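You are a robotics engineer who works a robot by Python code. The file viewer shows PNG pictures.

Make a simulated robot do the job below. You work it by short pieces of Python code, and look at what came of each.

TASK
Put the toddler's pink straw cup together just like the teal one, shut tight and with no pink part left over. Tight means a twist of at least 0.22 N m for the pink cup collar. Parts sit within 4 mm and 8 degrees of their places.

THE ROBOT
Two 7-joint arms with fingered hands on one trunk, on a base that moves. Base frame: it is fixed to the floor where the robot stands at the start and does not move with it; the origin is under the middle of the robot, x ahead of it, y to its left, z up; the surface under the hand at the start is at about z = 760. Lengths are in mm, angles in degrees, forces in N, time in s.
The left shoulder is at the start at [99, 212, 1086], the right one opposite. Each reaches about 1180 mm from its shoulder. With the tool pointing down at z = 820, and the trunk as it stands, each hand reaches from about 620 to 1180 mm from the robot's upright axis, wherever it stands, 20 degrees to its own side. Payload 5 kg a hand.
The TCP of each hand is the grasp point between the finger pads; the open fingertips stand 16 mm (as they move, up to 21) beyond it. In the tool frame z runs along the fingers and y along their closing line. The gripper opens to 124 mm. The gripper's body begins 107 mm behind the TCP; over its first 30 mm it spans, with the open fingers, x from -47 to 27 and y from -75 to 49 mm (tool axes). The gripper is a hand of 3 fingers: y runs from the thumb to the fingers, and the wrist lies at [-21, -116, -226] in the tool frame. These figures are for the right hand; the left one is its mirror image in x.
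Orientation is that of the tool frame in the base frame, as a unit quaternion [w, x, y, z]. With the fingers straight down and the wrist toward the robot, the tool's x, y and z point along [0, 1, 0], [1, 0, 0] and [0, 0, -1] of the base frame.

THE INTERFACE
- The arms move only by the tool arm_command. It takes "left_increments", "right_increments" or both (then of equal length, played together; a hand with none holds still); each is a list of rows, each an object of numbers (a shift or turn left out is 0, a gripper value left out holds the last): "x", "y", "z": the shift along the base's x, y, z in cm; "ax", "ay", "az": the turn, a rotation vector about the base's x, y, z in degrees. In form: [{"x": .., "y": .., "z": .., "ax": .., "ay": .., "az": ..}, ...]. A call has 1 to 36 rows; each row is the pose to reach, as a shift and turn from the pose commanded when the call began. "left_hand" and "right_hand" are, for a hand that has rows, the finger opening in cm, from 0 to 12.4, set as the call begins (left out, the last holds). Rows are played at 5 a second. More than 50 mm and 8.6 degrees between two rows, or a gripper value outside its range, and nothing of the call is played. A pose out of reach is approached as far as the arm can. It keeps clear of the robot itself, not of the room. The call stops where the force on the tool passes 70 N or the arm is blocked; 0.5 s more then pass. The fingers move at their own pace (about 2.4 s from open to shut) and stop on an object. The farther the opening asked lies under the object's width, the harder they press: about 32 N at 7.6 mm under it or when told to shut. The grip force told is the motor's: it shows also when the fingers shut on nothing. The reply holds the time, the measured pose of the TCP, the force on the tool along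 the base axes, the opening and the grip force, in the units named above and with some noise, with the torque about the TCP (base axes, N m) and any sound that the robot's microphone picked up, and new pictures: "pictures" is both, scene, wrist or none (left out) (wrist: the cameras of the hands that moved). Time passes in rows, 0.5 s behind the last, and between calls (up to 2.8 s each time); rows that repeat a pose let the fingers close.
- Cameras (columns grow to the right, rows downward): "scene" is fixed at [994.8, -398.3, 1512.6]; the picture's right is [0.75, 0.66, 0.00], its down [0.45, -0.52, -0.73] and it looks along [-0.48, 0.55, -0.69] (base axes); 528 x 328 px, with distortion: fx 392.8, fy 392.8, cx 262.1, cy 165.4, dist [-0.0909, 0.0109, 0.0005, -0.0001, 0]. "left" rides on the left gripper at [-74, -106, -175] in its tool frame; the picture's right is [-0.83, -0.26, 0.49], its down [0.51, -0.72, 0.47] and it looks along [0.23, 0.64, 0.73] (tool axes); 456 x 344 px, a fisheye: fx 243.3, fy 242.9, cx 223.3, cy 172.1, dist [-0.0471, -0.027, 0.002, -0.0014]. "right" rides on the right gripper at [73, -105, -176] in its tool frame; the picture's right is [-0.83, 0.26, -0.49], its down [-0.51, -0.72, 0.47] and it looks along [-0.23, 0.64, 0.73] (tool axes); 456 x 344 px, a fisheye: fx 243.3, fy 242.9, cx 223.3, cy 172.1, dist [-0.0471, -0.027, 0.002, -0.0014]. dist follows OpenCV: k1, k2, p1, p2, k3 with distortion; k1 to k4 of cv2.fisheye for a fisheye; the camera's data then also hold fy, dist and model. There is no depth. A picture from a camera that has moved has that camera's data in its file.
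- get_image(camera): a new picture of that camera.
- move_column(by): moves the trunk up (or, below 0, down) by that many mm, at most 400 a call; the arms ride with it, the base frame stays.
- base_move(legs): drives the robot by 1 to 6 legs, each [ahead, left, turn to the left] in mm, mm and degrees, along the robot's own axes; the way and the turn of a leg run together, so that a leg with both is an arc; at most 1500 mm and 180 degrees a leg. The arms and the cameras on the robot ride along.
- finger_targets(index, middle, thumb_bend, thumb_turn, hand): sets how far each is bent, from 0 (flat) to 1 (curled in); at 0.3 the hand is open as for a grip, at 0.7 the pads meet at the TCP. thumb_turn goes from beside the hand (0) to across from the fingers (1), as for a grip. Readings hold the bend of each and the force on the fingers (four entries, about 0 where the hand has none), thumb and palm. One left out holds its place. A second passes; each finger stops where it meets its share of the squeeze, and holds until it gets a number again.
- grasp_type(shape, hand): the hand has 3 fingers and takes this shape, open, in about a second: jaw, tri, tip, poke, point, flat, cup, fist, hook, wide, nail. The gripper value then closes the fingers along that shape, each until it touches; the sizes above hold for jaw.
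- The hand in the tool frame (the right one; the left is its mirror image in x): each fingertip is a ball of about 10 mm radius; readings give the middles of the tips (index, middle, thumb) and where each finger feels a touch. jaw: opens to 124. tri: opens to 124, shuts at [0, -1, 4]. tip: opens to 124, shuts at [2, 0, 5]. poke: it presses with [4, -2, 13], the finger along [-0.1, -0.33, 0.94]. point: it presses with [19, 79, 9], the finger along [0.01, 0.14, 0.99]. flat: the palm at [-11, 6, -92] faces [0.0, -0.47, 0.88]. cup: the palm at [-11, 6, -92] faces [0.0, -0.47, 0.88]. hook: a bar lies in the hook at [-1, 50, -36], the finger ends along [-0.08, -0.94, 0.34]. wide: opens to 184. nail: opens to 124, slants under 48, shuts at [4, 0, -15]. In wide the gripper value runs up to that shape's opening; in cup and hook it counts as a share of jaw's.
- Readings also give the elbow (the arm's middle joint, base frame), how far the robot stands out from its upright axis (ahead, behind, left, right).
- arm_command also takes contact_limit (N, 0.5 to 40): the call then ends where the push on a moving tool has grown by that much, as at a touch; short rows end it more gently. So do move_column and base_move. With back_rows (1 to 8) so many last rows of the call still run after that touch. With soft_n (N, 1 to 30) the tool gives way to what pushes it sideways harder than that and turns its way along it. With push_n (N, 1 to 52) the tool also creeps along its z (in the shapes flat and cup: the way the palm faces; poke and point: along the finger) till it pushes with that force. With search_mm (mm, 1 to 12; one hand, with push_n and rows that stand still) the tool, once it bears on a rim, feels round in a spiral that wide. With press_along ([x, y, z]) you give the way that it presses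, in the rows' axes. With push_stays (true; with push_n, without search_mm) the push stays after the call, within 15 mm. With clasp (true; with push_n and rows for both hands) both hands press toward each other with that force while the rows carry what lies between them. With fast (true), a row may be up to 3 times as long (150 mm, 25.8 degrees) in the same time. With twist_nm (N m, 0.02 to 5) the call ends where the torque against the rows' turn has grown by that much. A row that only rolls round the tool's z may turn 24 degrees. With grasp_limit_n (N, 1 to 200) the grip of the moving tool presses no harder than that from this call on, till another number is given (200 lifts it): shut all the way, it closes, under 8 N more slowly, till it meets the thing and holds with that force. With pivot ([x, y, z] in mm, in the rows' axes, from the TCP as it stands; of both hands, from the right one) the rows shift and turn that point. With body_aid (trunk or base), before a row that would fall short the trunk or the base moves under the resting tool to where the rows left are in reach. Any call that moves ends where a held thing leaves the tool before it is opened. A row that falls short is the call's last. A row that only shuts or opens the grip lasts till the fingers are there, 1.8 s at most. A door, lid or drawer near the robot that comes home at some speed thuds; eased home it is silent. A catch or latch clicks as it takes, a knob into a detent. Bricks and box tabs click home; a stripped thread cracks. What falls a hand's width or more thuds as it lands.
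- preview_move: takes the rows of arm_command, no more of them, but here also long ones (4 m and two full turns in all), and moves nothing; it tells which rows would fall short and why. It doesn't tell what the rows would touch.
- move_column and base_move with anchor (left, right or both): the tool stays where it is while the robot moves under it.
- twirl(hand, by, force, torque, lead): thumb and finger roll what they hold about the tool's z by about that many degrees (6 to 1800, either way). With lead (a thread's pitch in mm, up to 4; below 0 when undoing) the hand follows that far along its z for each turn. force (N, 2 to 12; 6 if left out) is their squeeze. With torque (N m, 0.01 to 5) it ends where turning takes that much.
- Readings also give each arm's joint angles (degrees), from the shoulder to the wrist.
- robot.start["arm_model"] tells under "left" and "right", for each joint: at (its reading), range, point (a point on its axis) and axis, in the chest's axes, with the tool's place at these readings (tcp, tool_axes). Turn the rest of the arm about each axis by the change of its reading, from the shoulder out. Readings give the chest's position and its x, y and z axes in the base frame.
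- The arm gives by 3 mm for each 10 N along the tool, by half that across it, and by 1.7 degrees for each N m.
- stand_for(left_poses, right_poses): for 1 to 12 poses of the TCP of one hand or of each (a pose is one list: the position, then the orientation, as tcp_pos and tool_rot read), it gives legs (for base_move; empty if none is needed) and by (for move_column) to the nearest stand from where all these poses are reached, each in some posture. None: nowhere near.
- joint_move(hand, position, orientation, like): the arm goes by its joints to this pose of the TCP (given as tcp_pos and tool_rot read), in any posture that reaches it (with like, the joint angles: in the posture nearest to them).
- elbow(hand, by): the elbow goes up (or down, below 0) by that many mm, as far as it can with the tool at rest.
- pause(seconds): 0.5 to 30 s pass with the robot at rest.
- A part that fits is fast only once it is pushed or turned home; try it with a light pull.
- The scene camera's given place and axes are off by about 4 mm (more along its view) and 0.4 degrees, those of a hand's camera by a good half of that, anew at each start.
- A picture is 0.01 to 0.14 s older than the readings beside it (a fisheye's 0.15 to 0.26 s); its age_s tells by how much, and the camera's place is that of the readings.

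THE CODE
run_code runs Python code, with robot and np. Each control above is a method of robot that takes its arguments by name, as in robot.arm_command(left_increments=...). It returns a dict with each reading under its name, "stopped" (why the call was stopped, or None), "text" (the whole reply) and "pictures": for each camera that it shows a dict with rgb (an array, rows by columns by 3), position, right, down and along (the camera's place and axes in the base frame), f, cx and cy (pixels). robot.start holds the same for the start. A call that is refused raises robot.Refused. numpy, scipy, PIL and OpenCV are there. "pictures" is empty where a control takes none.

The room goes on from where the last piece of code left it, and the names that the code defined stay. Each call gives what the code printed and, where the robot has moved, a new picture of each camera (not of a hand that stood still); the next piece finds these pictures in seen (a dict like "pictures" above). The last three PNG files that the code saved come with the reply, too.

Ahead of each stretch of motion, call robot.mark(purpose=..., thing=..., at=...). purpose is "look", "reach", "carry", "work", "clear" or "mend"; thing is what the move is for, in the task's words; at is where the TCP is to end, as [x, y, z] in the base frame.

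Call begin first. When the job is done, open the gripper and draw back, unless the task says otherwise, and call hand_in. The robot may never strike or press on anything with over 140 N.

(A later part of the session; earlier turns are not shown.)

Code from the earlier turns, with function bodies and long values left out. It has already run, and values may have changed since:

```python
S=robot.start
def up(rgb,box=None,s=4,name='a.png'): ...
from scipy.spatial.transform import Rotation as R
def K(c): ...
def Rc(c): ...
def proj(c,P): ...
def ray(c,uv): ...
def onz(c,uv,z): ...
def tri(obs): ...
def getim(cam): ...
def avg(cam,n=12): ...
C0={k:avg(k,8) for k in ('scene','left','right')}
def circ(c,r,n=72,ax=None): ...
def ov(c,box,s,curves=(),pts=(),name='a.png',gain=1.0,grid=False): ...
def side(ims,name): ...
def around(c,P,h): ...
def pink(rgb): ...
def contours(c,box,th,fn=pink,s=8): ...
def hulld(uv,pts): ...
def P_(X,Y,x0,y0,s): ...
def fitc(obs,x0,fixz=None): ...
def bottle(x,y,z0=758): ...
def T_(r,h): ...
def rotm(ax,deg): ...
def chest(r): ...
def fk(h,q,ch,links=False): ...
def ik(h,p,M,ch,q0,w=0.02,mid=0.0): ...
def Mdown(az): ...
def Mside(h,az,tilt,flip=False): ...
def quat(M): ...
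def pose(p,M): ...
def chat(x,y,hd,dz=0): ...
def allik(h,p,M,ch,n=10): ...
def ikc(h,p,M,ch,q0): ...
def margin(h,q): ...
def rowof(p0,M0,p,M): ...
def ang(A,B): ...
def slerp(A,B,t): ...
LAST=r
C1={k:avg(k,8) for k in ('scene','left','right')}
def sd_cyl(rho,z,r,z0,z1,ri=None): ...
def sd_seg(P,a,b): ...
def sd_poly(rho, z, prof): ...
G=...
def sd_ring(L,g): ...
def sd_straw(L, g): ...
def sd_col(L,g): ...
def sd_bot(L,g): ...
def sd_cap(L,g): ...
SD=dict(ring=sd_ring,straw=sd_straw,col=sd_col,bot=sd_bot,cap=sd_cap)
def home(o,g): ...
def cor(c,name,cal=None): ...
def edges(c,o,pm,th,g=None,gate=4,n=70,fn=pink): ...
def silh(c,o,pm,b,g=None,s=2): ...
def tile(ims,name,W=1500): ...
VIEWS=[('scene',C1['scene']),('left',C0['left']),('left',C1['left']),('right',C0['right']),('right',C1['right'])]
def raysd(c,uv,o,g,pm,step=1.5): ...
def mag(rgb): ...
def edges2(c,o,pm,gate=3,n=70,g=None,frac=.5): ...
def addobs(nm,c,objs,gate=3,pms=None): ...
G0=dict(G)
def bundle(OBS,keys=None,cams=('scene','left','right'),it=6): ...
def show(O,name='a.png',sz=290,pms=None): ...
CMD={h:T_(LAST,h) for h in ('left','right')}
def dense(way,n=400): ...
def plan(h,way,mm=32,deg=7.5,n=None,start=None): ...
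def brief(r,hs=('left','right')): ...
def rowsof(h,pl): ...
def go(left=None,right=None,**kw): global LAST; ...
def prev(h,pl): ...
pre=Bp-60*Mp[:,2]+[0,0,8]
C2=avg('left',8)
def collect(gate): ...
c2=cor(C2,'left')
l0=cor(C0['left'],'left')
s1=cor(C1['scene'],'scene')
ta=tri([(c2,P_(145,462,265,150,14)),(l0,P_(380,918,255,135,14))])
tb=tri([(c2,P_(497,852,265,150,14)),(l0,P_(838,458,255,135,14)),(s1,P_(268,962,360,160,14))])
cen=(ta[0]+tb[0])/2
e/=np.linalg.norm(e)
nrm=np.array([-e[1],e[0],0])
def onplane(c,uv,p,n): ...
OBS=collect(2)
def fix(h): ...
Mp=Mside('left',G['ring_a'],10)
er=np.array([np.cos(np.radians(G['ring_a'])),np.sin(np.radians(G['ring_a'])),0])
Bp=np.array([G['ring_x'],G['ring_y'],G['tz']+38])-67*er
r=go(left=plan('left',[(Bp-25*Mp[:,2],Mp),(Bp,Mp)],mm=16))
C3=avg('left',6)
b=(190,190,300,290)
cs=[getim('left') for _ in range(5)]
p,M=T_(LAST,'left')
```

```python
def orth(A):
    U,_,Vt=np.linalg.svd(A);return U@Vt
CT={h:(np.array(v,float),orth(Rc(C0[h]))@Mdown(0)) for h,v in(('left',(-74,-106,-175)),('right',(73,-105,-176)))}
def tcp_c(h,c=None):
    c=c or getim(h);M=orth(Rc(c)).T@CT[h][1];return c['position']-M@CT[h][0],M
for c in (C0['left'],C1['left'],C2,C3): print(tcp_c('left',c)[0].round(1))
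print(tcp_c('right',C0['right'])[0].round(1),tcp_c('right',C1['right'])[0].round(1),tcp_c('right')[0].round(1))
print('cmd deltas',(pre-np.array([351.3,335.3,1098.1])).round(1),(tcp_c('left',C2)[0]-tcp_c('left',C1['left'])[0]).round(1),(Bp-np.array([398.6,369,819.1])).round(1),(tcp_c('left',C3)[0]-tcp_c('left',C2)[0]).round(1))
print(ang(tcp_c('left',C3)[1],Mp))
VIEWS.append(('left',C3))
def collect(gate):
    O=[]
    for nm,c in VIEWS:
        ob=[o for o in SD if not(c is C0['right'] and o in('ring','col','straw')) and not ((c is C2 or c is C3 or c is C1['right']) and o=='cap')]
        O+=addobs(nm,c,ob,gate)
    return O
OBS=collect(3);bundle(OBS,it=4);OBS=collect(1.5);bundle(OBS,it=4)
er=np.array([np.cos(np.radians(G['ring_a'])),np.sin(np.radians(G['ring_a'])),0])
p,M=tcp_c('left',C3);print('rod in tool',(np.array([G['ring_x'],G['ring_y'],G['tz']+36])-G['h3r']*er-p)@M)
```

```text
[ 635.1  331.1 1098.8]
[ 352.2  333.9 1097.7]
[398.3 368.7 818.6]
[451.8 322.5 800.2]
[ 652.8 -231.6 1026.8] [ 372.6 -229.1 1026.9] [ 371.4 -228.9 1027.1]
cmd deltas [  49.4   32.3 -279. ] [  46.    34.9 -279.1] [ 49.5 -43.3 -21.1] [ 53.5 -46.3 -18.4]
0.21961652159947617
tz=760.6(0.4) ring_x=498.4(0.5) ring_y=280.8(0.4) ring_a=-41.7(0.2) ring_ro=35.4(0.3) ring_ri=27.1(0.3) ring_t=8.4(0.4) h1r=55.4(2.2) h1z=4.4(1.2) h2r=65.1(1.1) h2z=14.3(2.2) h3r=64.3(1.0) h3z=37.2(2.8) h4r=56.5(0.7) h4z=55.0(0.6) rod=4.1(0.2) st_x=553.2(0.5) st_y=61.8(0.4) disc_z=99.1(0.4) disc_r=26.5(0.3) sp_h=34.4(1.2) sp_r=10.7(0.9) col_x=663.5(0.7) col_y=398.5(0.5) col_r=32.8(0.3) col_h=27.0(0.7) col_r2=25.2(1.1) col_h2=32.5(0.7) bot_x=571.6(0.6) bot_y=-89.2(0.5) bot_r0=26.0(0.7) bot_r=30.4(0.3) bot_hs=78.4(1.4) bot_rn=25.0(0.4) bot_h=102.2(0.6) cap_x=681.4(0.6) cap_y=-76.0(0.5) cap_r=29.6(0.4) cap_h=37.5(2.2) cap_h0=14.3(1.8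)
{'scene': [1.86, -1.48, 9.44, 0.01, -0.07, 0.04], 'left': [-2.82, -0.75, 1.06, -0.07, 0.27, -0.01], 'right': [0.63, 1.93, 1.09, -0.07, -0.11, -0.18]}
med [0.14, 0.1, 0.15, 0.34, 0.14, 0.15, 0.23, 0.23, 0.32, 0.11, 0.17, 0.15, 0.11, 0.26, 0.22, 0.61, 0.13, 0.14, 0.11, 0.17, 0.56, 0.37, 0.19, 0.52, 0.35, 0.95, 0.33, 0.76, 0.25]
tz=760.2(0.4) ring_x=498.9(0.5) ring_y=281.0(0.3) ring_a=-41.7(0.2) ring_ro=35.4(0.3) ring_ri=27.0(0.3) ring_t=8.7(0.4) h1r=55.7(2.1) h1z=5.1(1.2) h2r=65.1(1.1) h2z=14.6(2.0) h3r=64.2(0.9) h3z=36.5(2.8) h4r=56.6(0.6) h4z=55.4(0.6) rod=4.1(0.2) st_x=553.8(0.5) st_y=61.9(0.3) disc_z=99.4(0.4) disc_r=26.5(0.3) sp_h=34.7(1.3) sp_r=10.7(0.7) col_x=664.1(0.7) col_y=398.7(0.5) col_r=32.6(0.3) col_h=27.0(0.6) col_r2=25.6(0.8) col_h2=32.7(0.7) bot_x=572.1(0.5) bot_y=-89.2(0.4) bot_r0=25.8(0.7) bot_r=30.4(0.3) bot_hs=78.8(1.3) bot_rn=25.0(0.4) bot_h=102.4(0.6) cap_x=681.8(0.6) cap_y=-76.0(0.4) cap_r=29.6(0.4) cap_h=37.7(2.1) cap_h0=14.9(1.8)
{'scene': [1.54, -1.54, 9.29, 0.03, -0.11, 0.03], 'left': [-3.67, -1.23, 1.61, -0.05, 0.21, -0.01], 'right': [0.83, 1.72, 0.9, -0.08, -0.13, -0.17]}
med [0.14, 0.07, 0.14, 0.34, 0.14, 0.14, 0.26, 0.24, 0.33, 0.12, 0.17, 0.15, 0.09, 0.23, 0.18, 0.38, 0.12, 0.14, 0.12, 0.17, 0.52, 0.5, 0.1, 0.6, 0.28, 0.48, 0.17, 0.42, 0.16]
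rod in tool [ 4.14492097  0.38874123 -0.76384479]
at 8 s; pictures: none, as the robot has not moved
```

```python
r=go(left=[CMD['left']],left_hand=0.0,grasp_limit_n=20)
print(r['left_fingertips'],{k:v for k,v in r.items() if 'touch' in k})
C4=avg('left',6);b=(190,190,310,300);ov(C4,b,8,pts=silh(cor(C4,'left'),'ring',home('ring',G),b,s=1),name='a.png',gain=1.5)
S4=avg('scene',6);b=(250,105,320,180);ov(S4,b,12,pts=silh(cor(S4,'scene'),'ring',home('ring',G),b,s=1),name='b.png')
print(tcp_c('left')[0])
```

```text
t 10.4 stopped: None
left [449.  323.4 799.8] err [ 0.9 -2.3  1.8] 0.2 F [0.5, -0.3, -0.6] T [0.03, -0.01, 0.01] w 1.5 g 19.5 ff [0.1, 0.1, 0.0, 0.1, 0.0, 0.0] q [31.5, 12.7, 15.9, 123.0, 33.4, -40.4, 68.6] el [-187.5, 329.5, 620.0]
left_mean force : [0.08, -0.11, 0.04]
right_mean force : [0.05, -0.04, -0.09]
left joints allow a turn about the tool's z of : [320.0, -120.0]
[[-9.1, 5.9, 4.5], [15.2, 5.8, 4.2], [-1.0, -8.1, 2.0]] {}
[451.58651681 322.60484078 800.3732087 ]
at 11 s; pictures: scene, left, a.png, b.png
```

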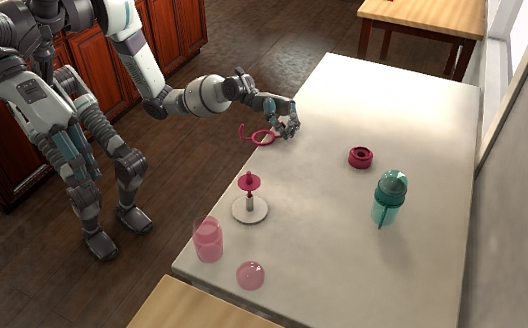

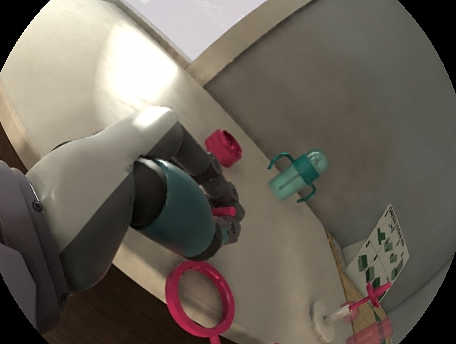

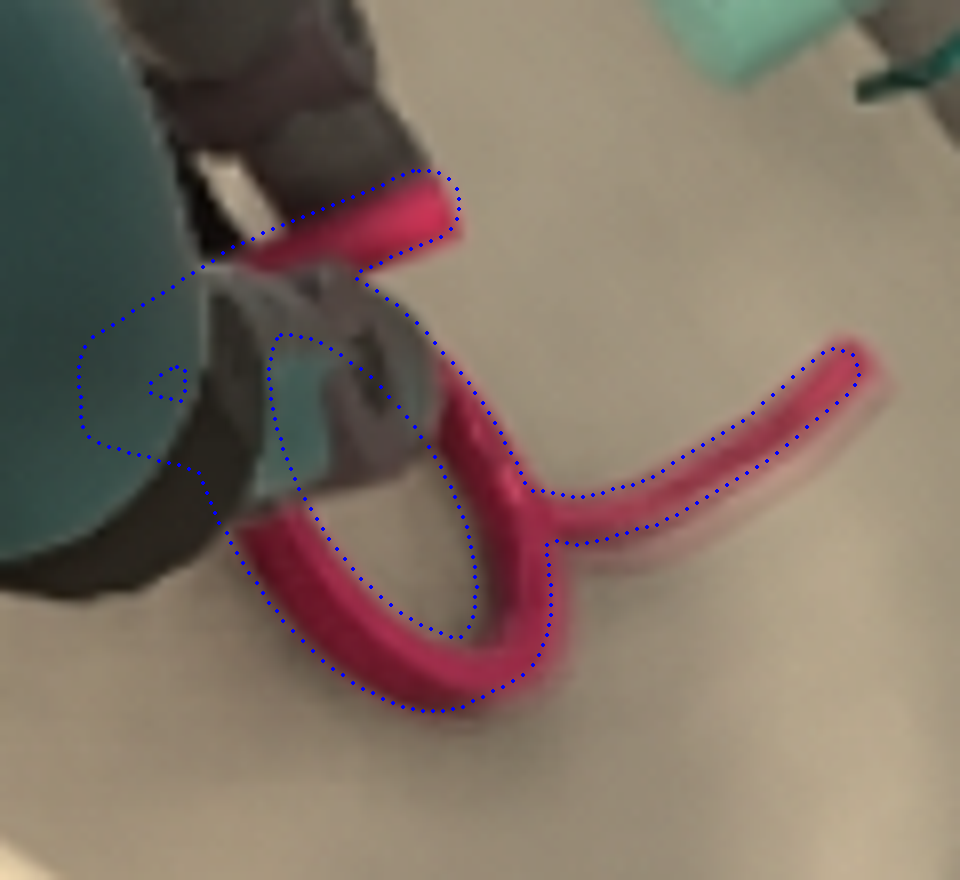

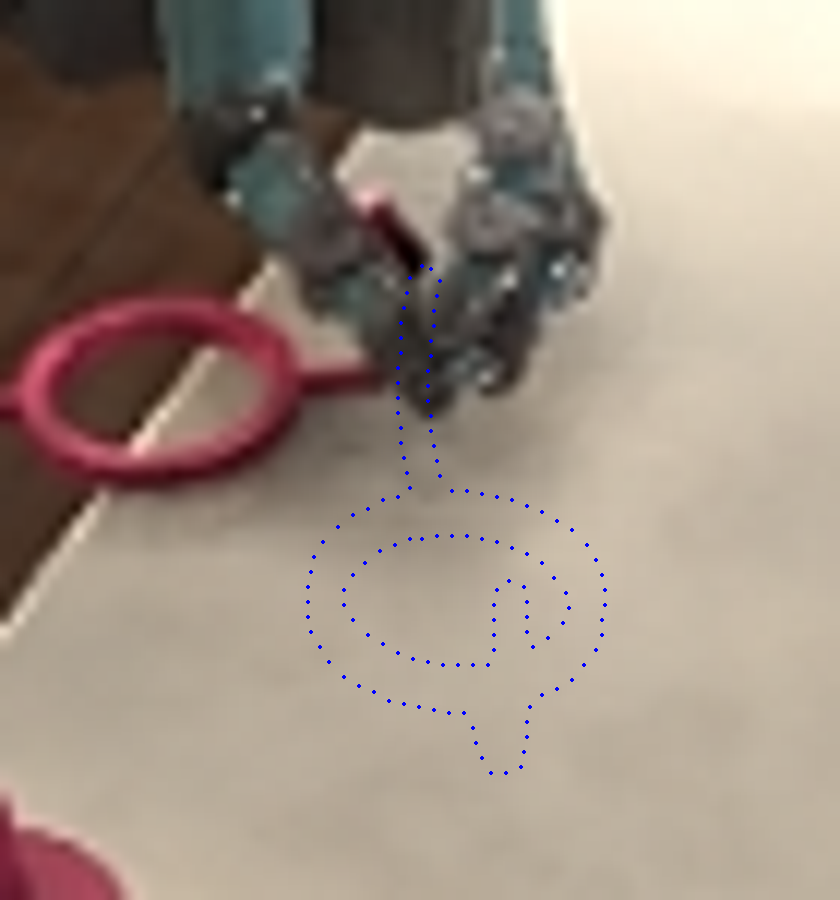

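```python
C4=avg('left',6);S4=avg('scene',6);R4=avg('right',6)
up(np.clip(C4['rgb']*1.5,0,255).astype(np.uint8),(130,170,290,344),6,'a.png')
up(S4['rgb'],(225,95,310,160),14,'b.png')
up(np.clip(R4['rgb']*1.5,0,255).astype(np.uint8),(0,60,60,150),12,'c.png')
print(onz(cor(S4,'scene'),[P_(160,385,250,105,12)],765))
```

```text
[[394.61730813 294.39380016 765.        ]]
at 11 s; pictures: a.png, b.png, c.png
```

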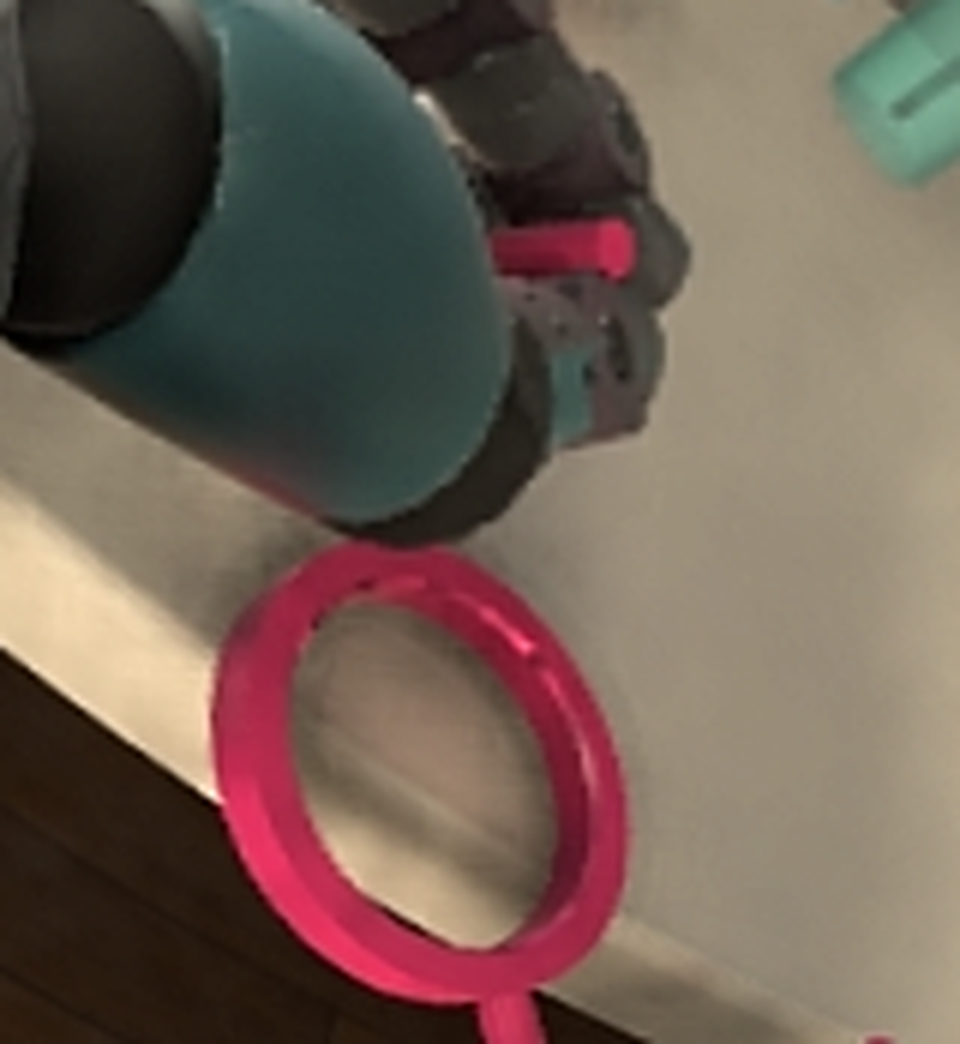

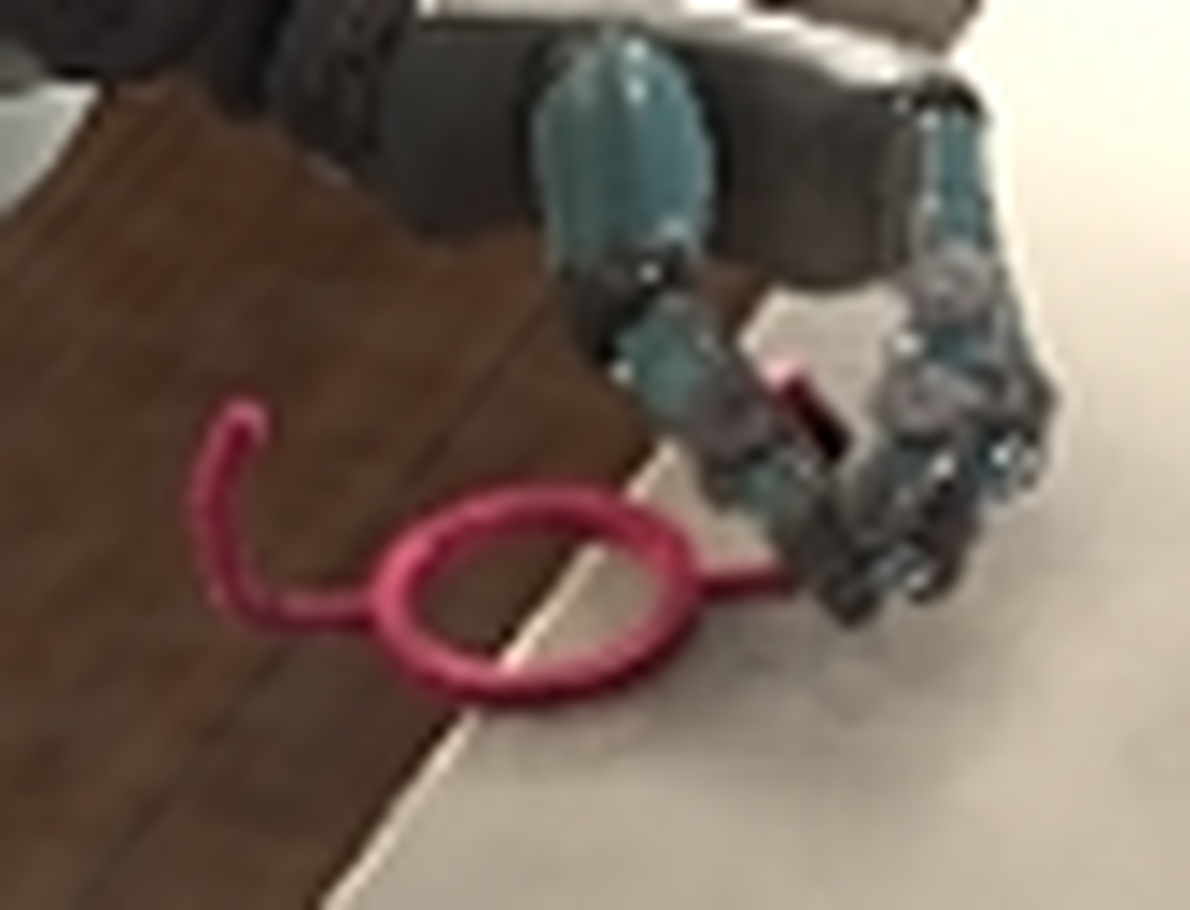

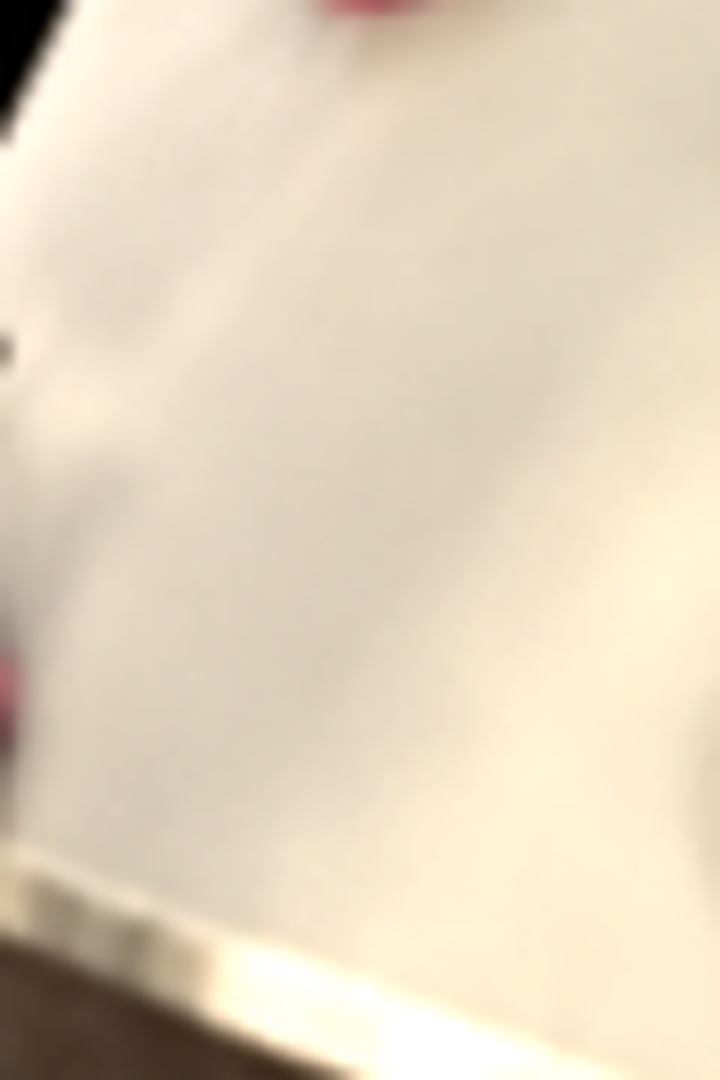

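```python
def fitpose(o,views,pm,gates=(5,2.5,1.5),sig=(20,20,20,20,20,20),verbose=True,keep=None):
    p0,M0=pm;sig=np.array(sig,float);x=np.zeros(6)
    PM=lambda x:(p0+x[:3],R.from_rotvec(np.radians(x[3:])).as_matrix()@M0)
    for gt in gates:
        O=[]
        for nm,c in views:
            uv,b=edges2(cor(c,nm),o,PM(x),gt,n=140)
            if keep is not None and len(uv): uv=uv[keep(nm,uv)]
            if len(uv)>8:O.append([o,nm,c,uv,b])
        def res(x): return np.concatenate([raysd(cor(c,nm),uv,o,G,PM(x),2.0) for _,nm,c,uv,b in O]+[x/sig])
        for _ in range(5):
            r0=res(x);J=np.array([(res(x+.15*np.eye(6)[i])-r0)/.15 for i in range(6)]).T
            w=1/(1+(r0/(gt/3))**2);w[-6:]=1;H=J.T@(J*w[:,None]);x=x-np.linalg.solve(H,J.T@(w*r0))
    p,M=PM(x)
    if verbose: print(o,'p',p.round(1),'z',M[:,2].round(3),'x',M[:,0].round(3),'sd',np.sqrt(np.diag(np.linalg.inv(H))).round(1),'med',np.median(np.abs(r0)).round(2),[len(a[3]) for a in O])
    return (p,M),O
pmR,O=fitpose('ring',[('scene',S4),('left',C4)],(np.array([394.6,294.4,760.2]),rotm([0,0,1],40)),gates=(8,5,2.5,1.5))
show(O,sz=740,pms={'ring':pmR})
E=onz(cor(S4,'scene'),[P_(*p,225,95,14) for p in [(325,905),(400,805),(530,640),(570,582),(655,462)]],G['tz']);print(E.round(1))
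E2=onz(cor(C4,'left'),[P_(*p,130,170,6) for p in [(0,495),(150,635),(380,790),(700,955)]],G['tz']);print(E2.round(1))
nT=np.array([.959,.283,0]);print(E@nT,E2@nT,pmR[0]@nT)
p,M=tcp_c('left',C4)
for r_,h_ in((65,15),(64.3,25),(64.3,37),(57,55)): print(((pmR[0]+pmR[1]@[r_,0,h_]-p)@M).round(1))
```

```text
ring p [398.  288.9 764.3] z [-0.044  0.008  0.999] x [0.687 0.726 0.024] sd [0.3 0.3 0.3 0.4 0.4 0.7] med 0.38 [140, 140]
[[424.7 195.3 760.2]
 [415.6 227.8 760.2]
 [400.9 285.1 760.2]
 [394.5 305.4 760.2]
 [381.2 349.3 760.2]]
[[378.9 353.3 760.2]
 [383.7 328.1 760.2]
 [395.8 290.6 760.2]
 [418.9 226.2 760.2]]
[462.54455522 463.04679291 465.1119333  464.75991212 464.44588532] [463.31197128 460.7775722  461.7772694  465.71744828] 463.4610142177432
[ 22.    3.8 -12.5]
[ 12.3   2.9 -14.6]
[  0.6   2.6 -17.2]
[-16.8  -5.  -21.2]
at 11 s; pictures: a.png
```

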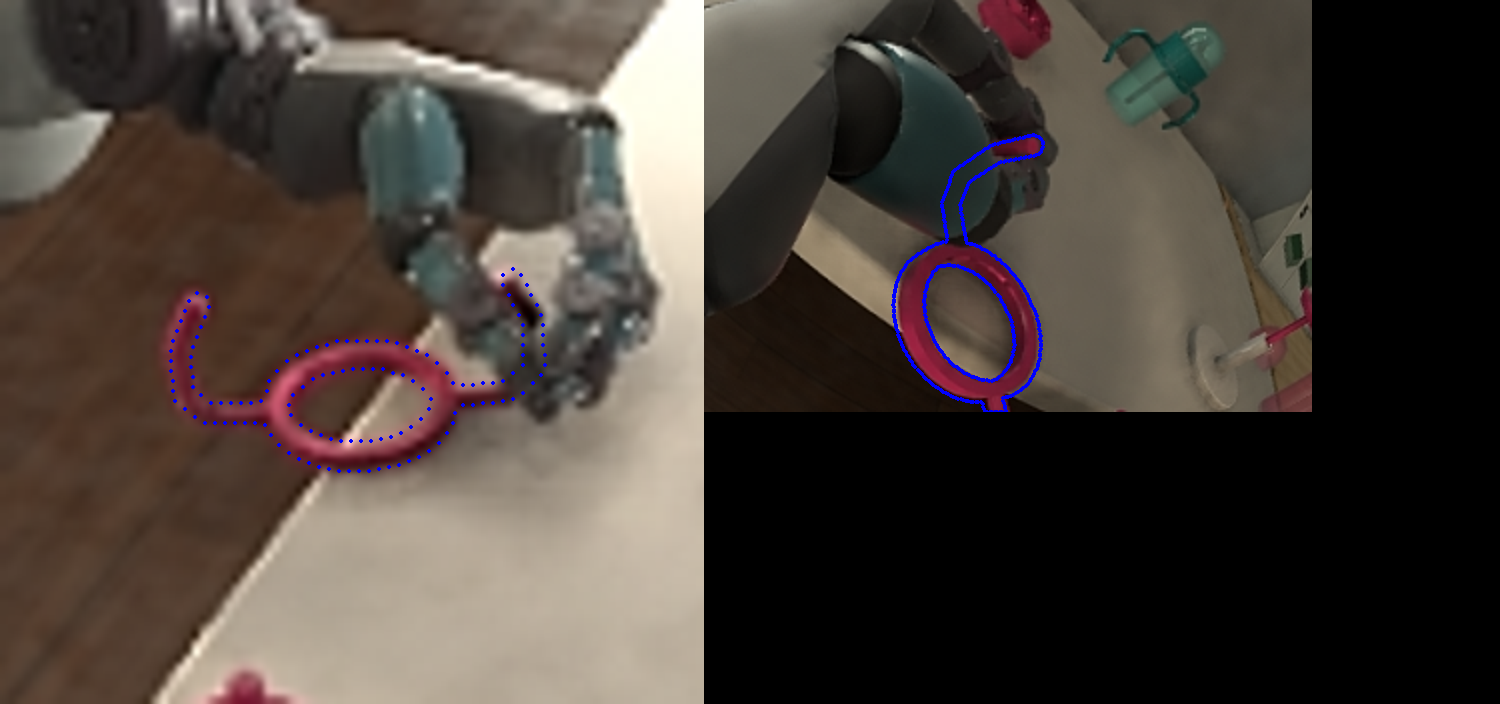

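```python
d=np.array([np.cos(np.radians(45)),np.sin(np.radians(45)),0])
tg=CMD['left'][0]+48*d
robot.mark(purpose='mend',thing='pink handle ring: draw it back from the table edge',at=tg.round().tolist())
r=go(left=plan('left',[(tg,CMD['left'][1])],mm=6))
C5=avg('left',6);S5=avg('scene',6)
pmR,O=fitpose('ring',[('scene',S5),('left',C5)],(pmR[0]+44*d-[0,0,3],rotm([0,0,1],46)),gates=(12,8,5,2.5,1.5))
show(O,sz=740,pms={'ring':pmR})
p,M=tcp_c('left',C5);print(p,pmR[0]@nT-463.5)
for r_,h_ in((65,15),(64.3,25),(64.3,37),(57,55)): print(((pmR[0]+pmR[1]@[r_,0,h_]-p)@M).round(1))
```

```text
t 13.3 stopped: None
left [484.  356.1 797.7] err [ 2.  -3.5 -0.3] 0.1 F [-0.5, -0.1, 0.9] T [0.0, -0.01, 0.04] w 0.0 g 20.3 ff [0.0, 0.0, 0.1, 0.1, 0.1, 0.0] q [35.1, 16.4, 16.2, 117.0, 37.1, -39.0, 67.5] el [-156.0, 355.1, 629.2]
left joints allow a turn about the tool's z of : [330.0, -130.0]
ring p [427.7 325.7 759.2] z [-0.008 -0.004  1.   ] x [0.718 0.696 0.008] sd [0.3 0.2 0.3 0.4 0.4 0.6] med 0.42 [140, 140]
[483.67344874 356.49803052 798.30540922] 38.81395864842278
[ 26.1   4.4 -12.3]
[ 16.3   3.7 -14.1]
[  4.5   3.6 -16.2]
[-13.1  -3.8 -19.9]
at 13 s; pictures: scene, left, a.png
```

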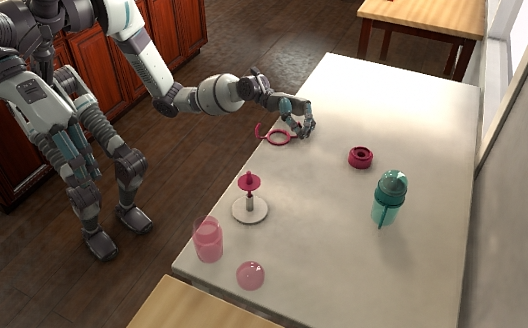

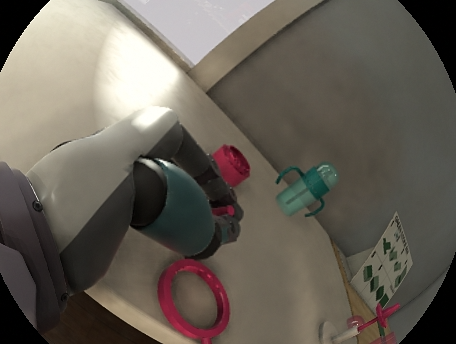

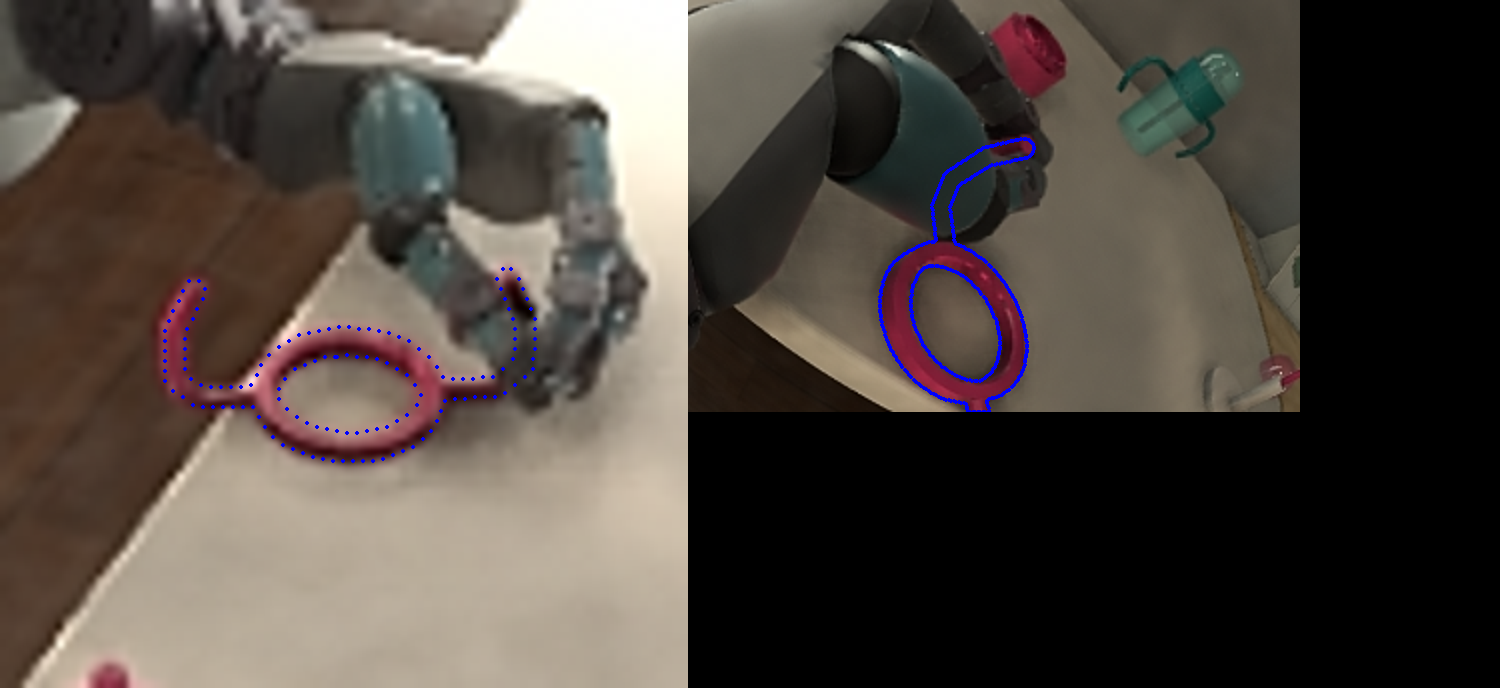

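```python
def ballc(c,P,r=9.75): return circ(P,r,60,ax=P-c['position'])
def tipov(c,nm,pm,tips,h,s,gain=1.8,cal=True):
    cc=cor(c,nm) if cal else c;P=[pm[0]+pm[1]@np.array(t) for t in tips]
    return ov(cc,around(cc,np.mean(P,0),h),s,[ballc(cc,p) for p in P],name=None,gain=gain)
t51=[[-8.5,34.9,4.6],[16.2,34.3,4.7],[-0.1,-35.9,3.2]];t0=LAST['left_fingertips'];print(t0)
tile([tipov(C3,'left',tcp_c('left',C3),t51,62,6),tipov(C5,'left',tcp_c('left',C5),t0,41,9),tipov(S5,'scene',tcp_c('left',C5),t0,24,15,1.2),tipov(C1['left'],'left',tcp_c('left',C1['left']),S['left_fingertips'],92,4)],'a.png')
```

```text
[[-7.8, 6.5, 3.4], [14.8, 1.5, 3.7], [0.8, -4.7, 0.3]]
at 13 s; pictures: a.png
```

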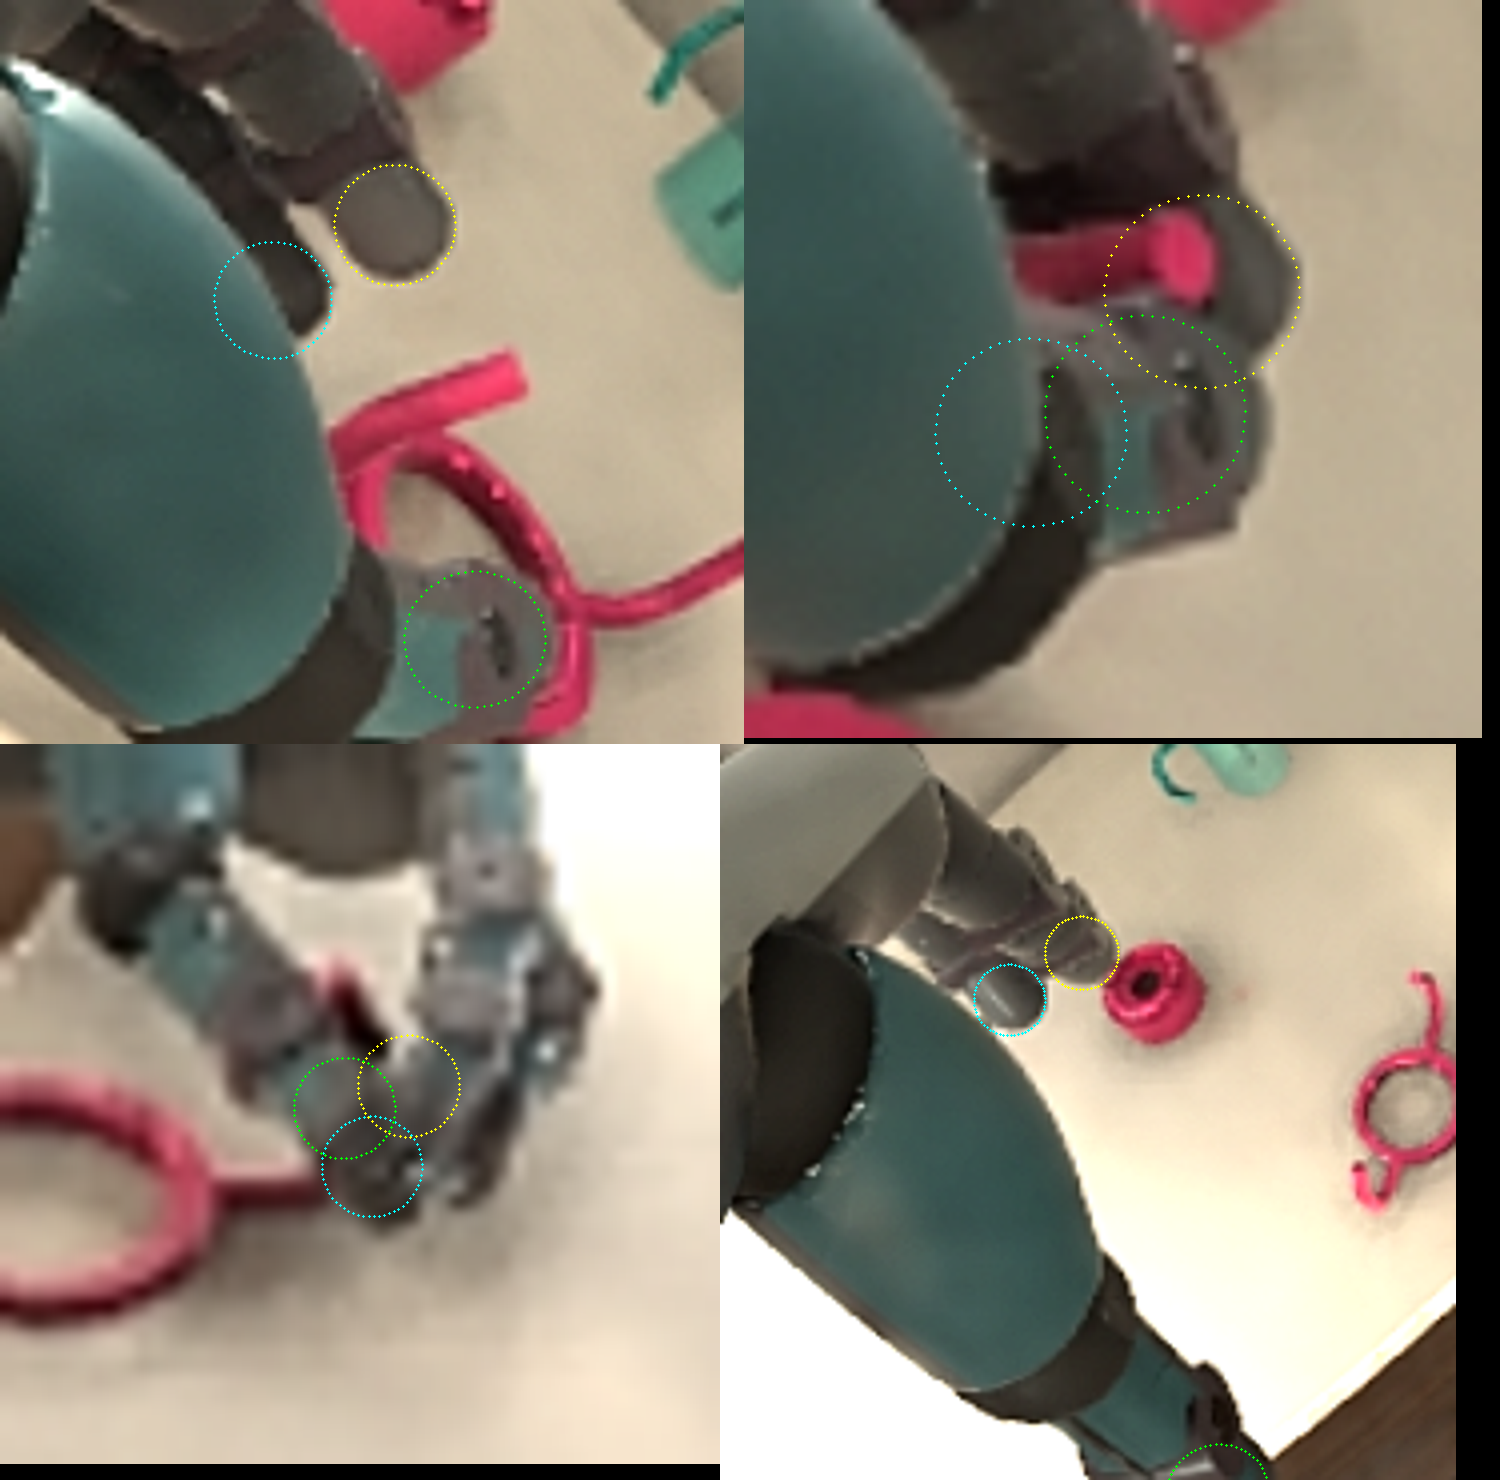

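```python
p,M=tcp_c('left',C5)
rod=pmR[0]+pmR[1]@[64.0,0,36]
want=rod-M@np.array([0,-0.5,3.8]);dl=want-p;print(dl, want)
tg=CMD['left'][0]+dl;Mc=CMD['left'][1]
robot.mark(purpose='mend',thing='pink handle ring: grip its handle anew',at=want.round().tolist())
r=go(left=[CMD['left']]*2+plan('left',[(tg,Mc)],mm=8),left_hand=2.6)
print(r['left_fingertips'])
C6=avg('left',6);S6=avg('scene',6)
pmR,O=fitpose('ring',[('scene',S6),('left',C6)],pmR,gates=(8,5,2.5,1.5))
show(O,sz=740,pms={'ring':pmR})
p,M=tcp_c('left',C6);print(p)
for r_,h_ in((65,15),(64.3,21),(64.3,37),(61,45),(57,55)): print(((pmR[0]+pmR[1]@[r_,0,h_]-p)@M).round(1))
```

```text
[-12.78211339  16.46409684  -1.94095526] [470.89133535 372.96212736 796.36445395]
t 15.7 stopped: None
left [472.5 373.5 795.1] err [ 3.3 -2.6 -0.9] 0.2 F [0.0, 0.0, 0.2] T [-0.02, 0.03, 0.0] w 25.7 g 0.0 ff [0.0, 0.0, 0.0, 0.1, 0.0, 0.1] q [33.4, 18.2, 17.5, 117.2, 39.7, -38.2, 67.0] el [-172.2, 373.1, 635.1]
left joints allow a turn about the tool's z of : [360.0, -130.0]
[[-8.0, 22.8, 5.3], [14.5, 22.6, 4.3], [0.2, -23.7, 3.0]]
ring p [426.8 327.  758.3] z [-0.008 -0.004  1.   ] x [0.718 0.696 0.009] sd [0.3 0.2 0.3 0.3 0.3 0.6] med 0.27 [140, 140]
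[472.9359932  372.4971973  796.74892199]
[22.5  0.   4.5]
[16.6 -0.7  3.4]
[ 0.8 -0.8  0.5]
[-7.  -4.2 -1.1]
[-16.7  -8.2  -3.2]
at 16 s; pictures: scene, left, a.png
```

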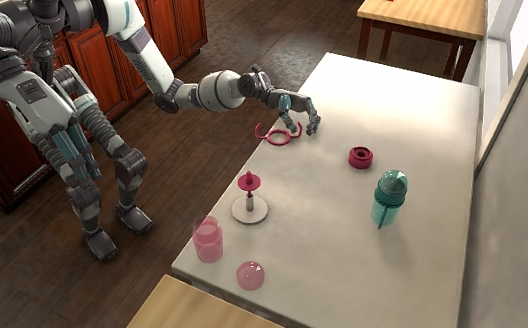

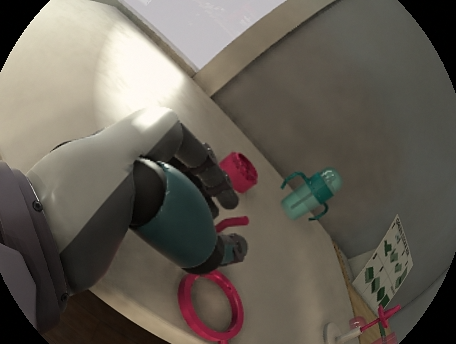

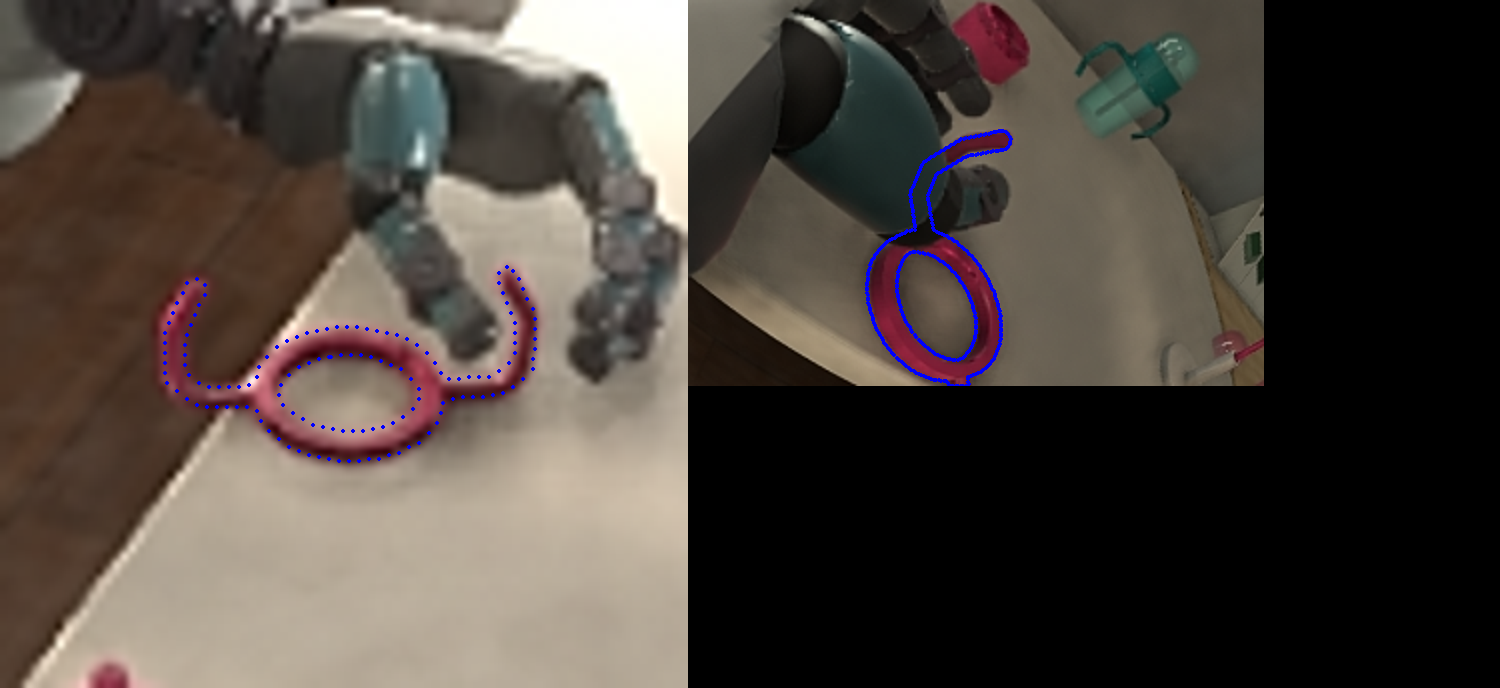

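```python
Mc=CMD['left'][1];hz=Mc[:,2]*[1,1,0];hz/=np.linalg.norm(hz)
tg=CMD['left'][0]-2.2*hz
r=go(left=[(tg,Mc)]*6,left_hand=0.0,grasp_limit_n=7)
print(r['left_fingertips'],[ (k,v) for k,v in r.items() if 'touch' in k])
C7=avg('left',4);S7=avg('scene',4)
pmR,O=fitpose('ring',[('scene',S7),('left',C7)],pmR,gates=(8,5,2.5,1.5))
show(O,sz=740,pms={'ring':pmR})
p,M=tcp_c('left',C7);print(p)
def rodtool(pmR,p,M):
    for r_,h_ in((64.3,21),(64.3,37),(61,45)): print(((pmR[0]+pmR[1]@[r_,0,h_]-p)@M).round(1))
rodtool(pmR,p,M)
```

```text
t 17.3 stopped: None
left [471.2 374.1 795.5] err [ 3.6 -3.4 -0.5] 0.2 F [0.3, 0.3, 0.5] T [-0.01, -0.01, 0.0] w 2.9 g 7.4 ff [5.0, 1.5, 0.1, 0.0, 6.9, 0.0] q [33.2, 18.3, 17.7, 117.4, 39.9, -38.1, 67.0] el [-172.3, 373.1, 633.7]
left_mean force : [0.14, -0.05, 0.22]
left_touch : [[-6.1, 2.3, 3.2], [15.1, 1.9, 4.4], [0.2, -6.2, 2.5]]
right_mean force : [0.07, -0.02, 0.04]
left joints allow a turn about the tool's z of : [360.0, -130.0]
[[-8.2, 8.1, 4.8], [14.1, 10.0, 3.7], [0.1, -14.0, 3.2]] [('left_touch', [[-6.1, 2.3, 3.2], [15.1, 1.9, 4.4], [0.2, -6.2, 2.5]])]
ring p [430.1 321.6 760.4] z [0.001 0.01  1.   ] x [ 0.693  0.721 -0.008] sd [0.3 0.2 0.3 0.4 0.3 0.6] med 0.36 [140, 140]
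[470.74721424 372.5842538  797.02431547]
[14.9 -0.8  8.6]
[-0.9 -0.6  5.7]
[-8.8 -3.8  4.1]
at 17 s; pictures: scene, left, a.png
```

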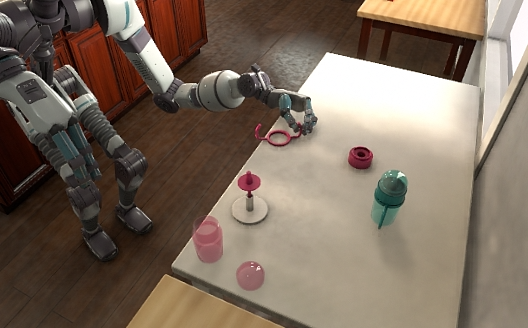

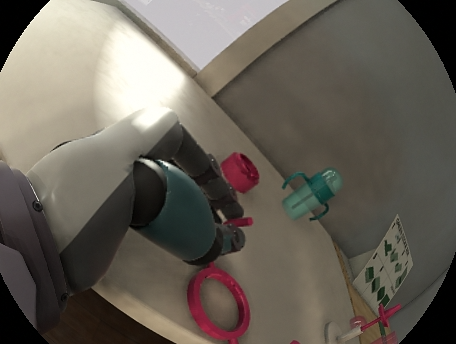

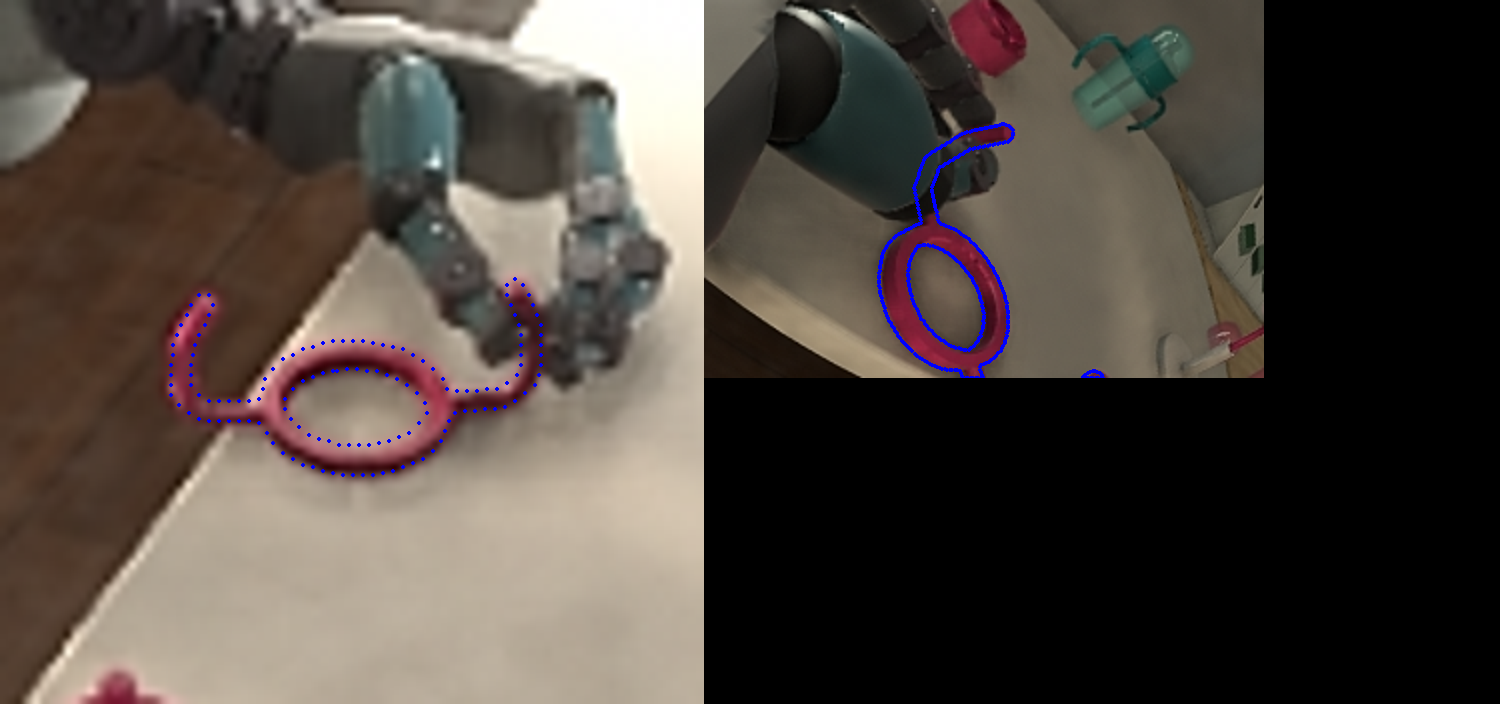

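```python
p,M=tcp_c('left',C7)
cs_=cor(S7,'scene');b=(250,95,320,155)
cur=[circ(pmR[0]+[0,0,37],30.4),np.array([p+M@[0,y,z] for y in range(-80,41,20) for z in range(-100,21,20)])]
ov(cs_,b,18,cur,name='a.png',gain=1.2)
```

```text
at 17 s; pictures: a.png
```

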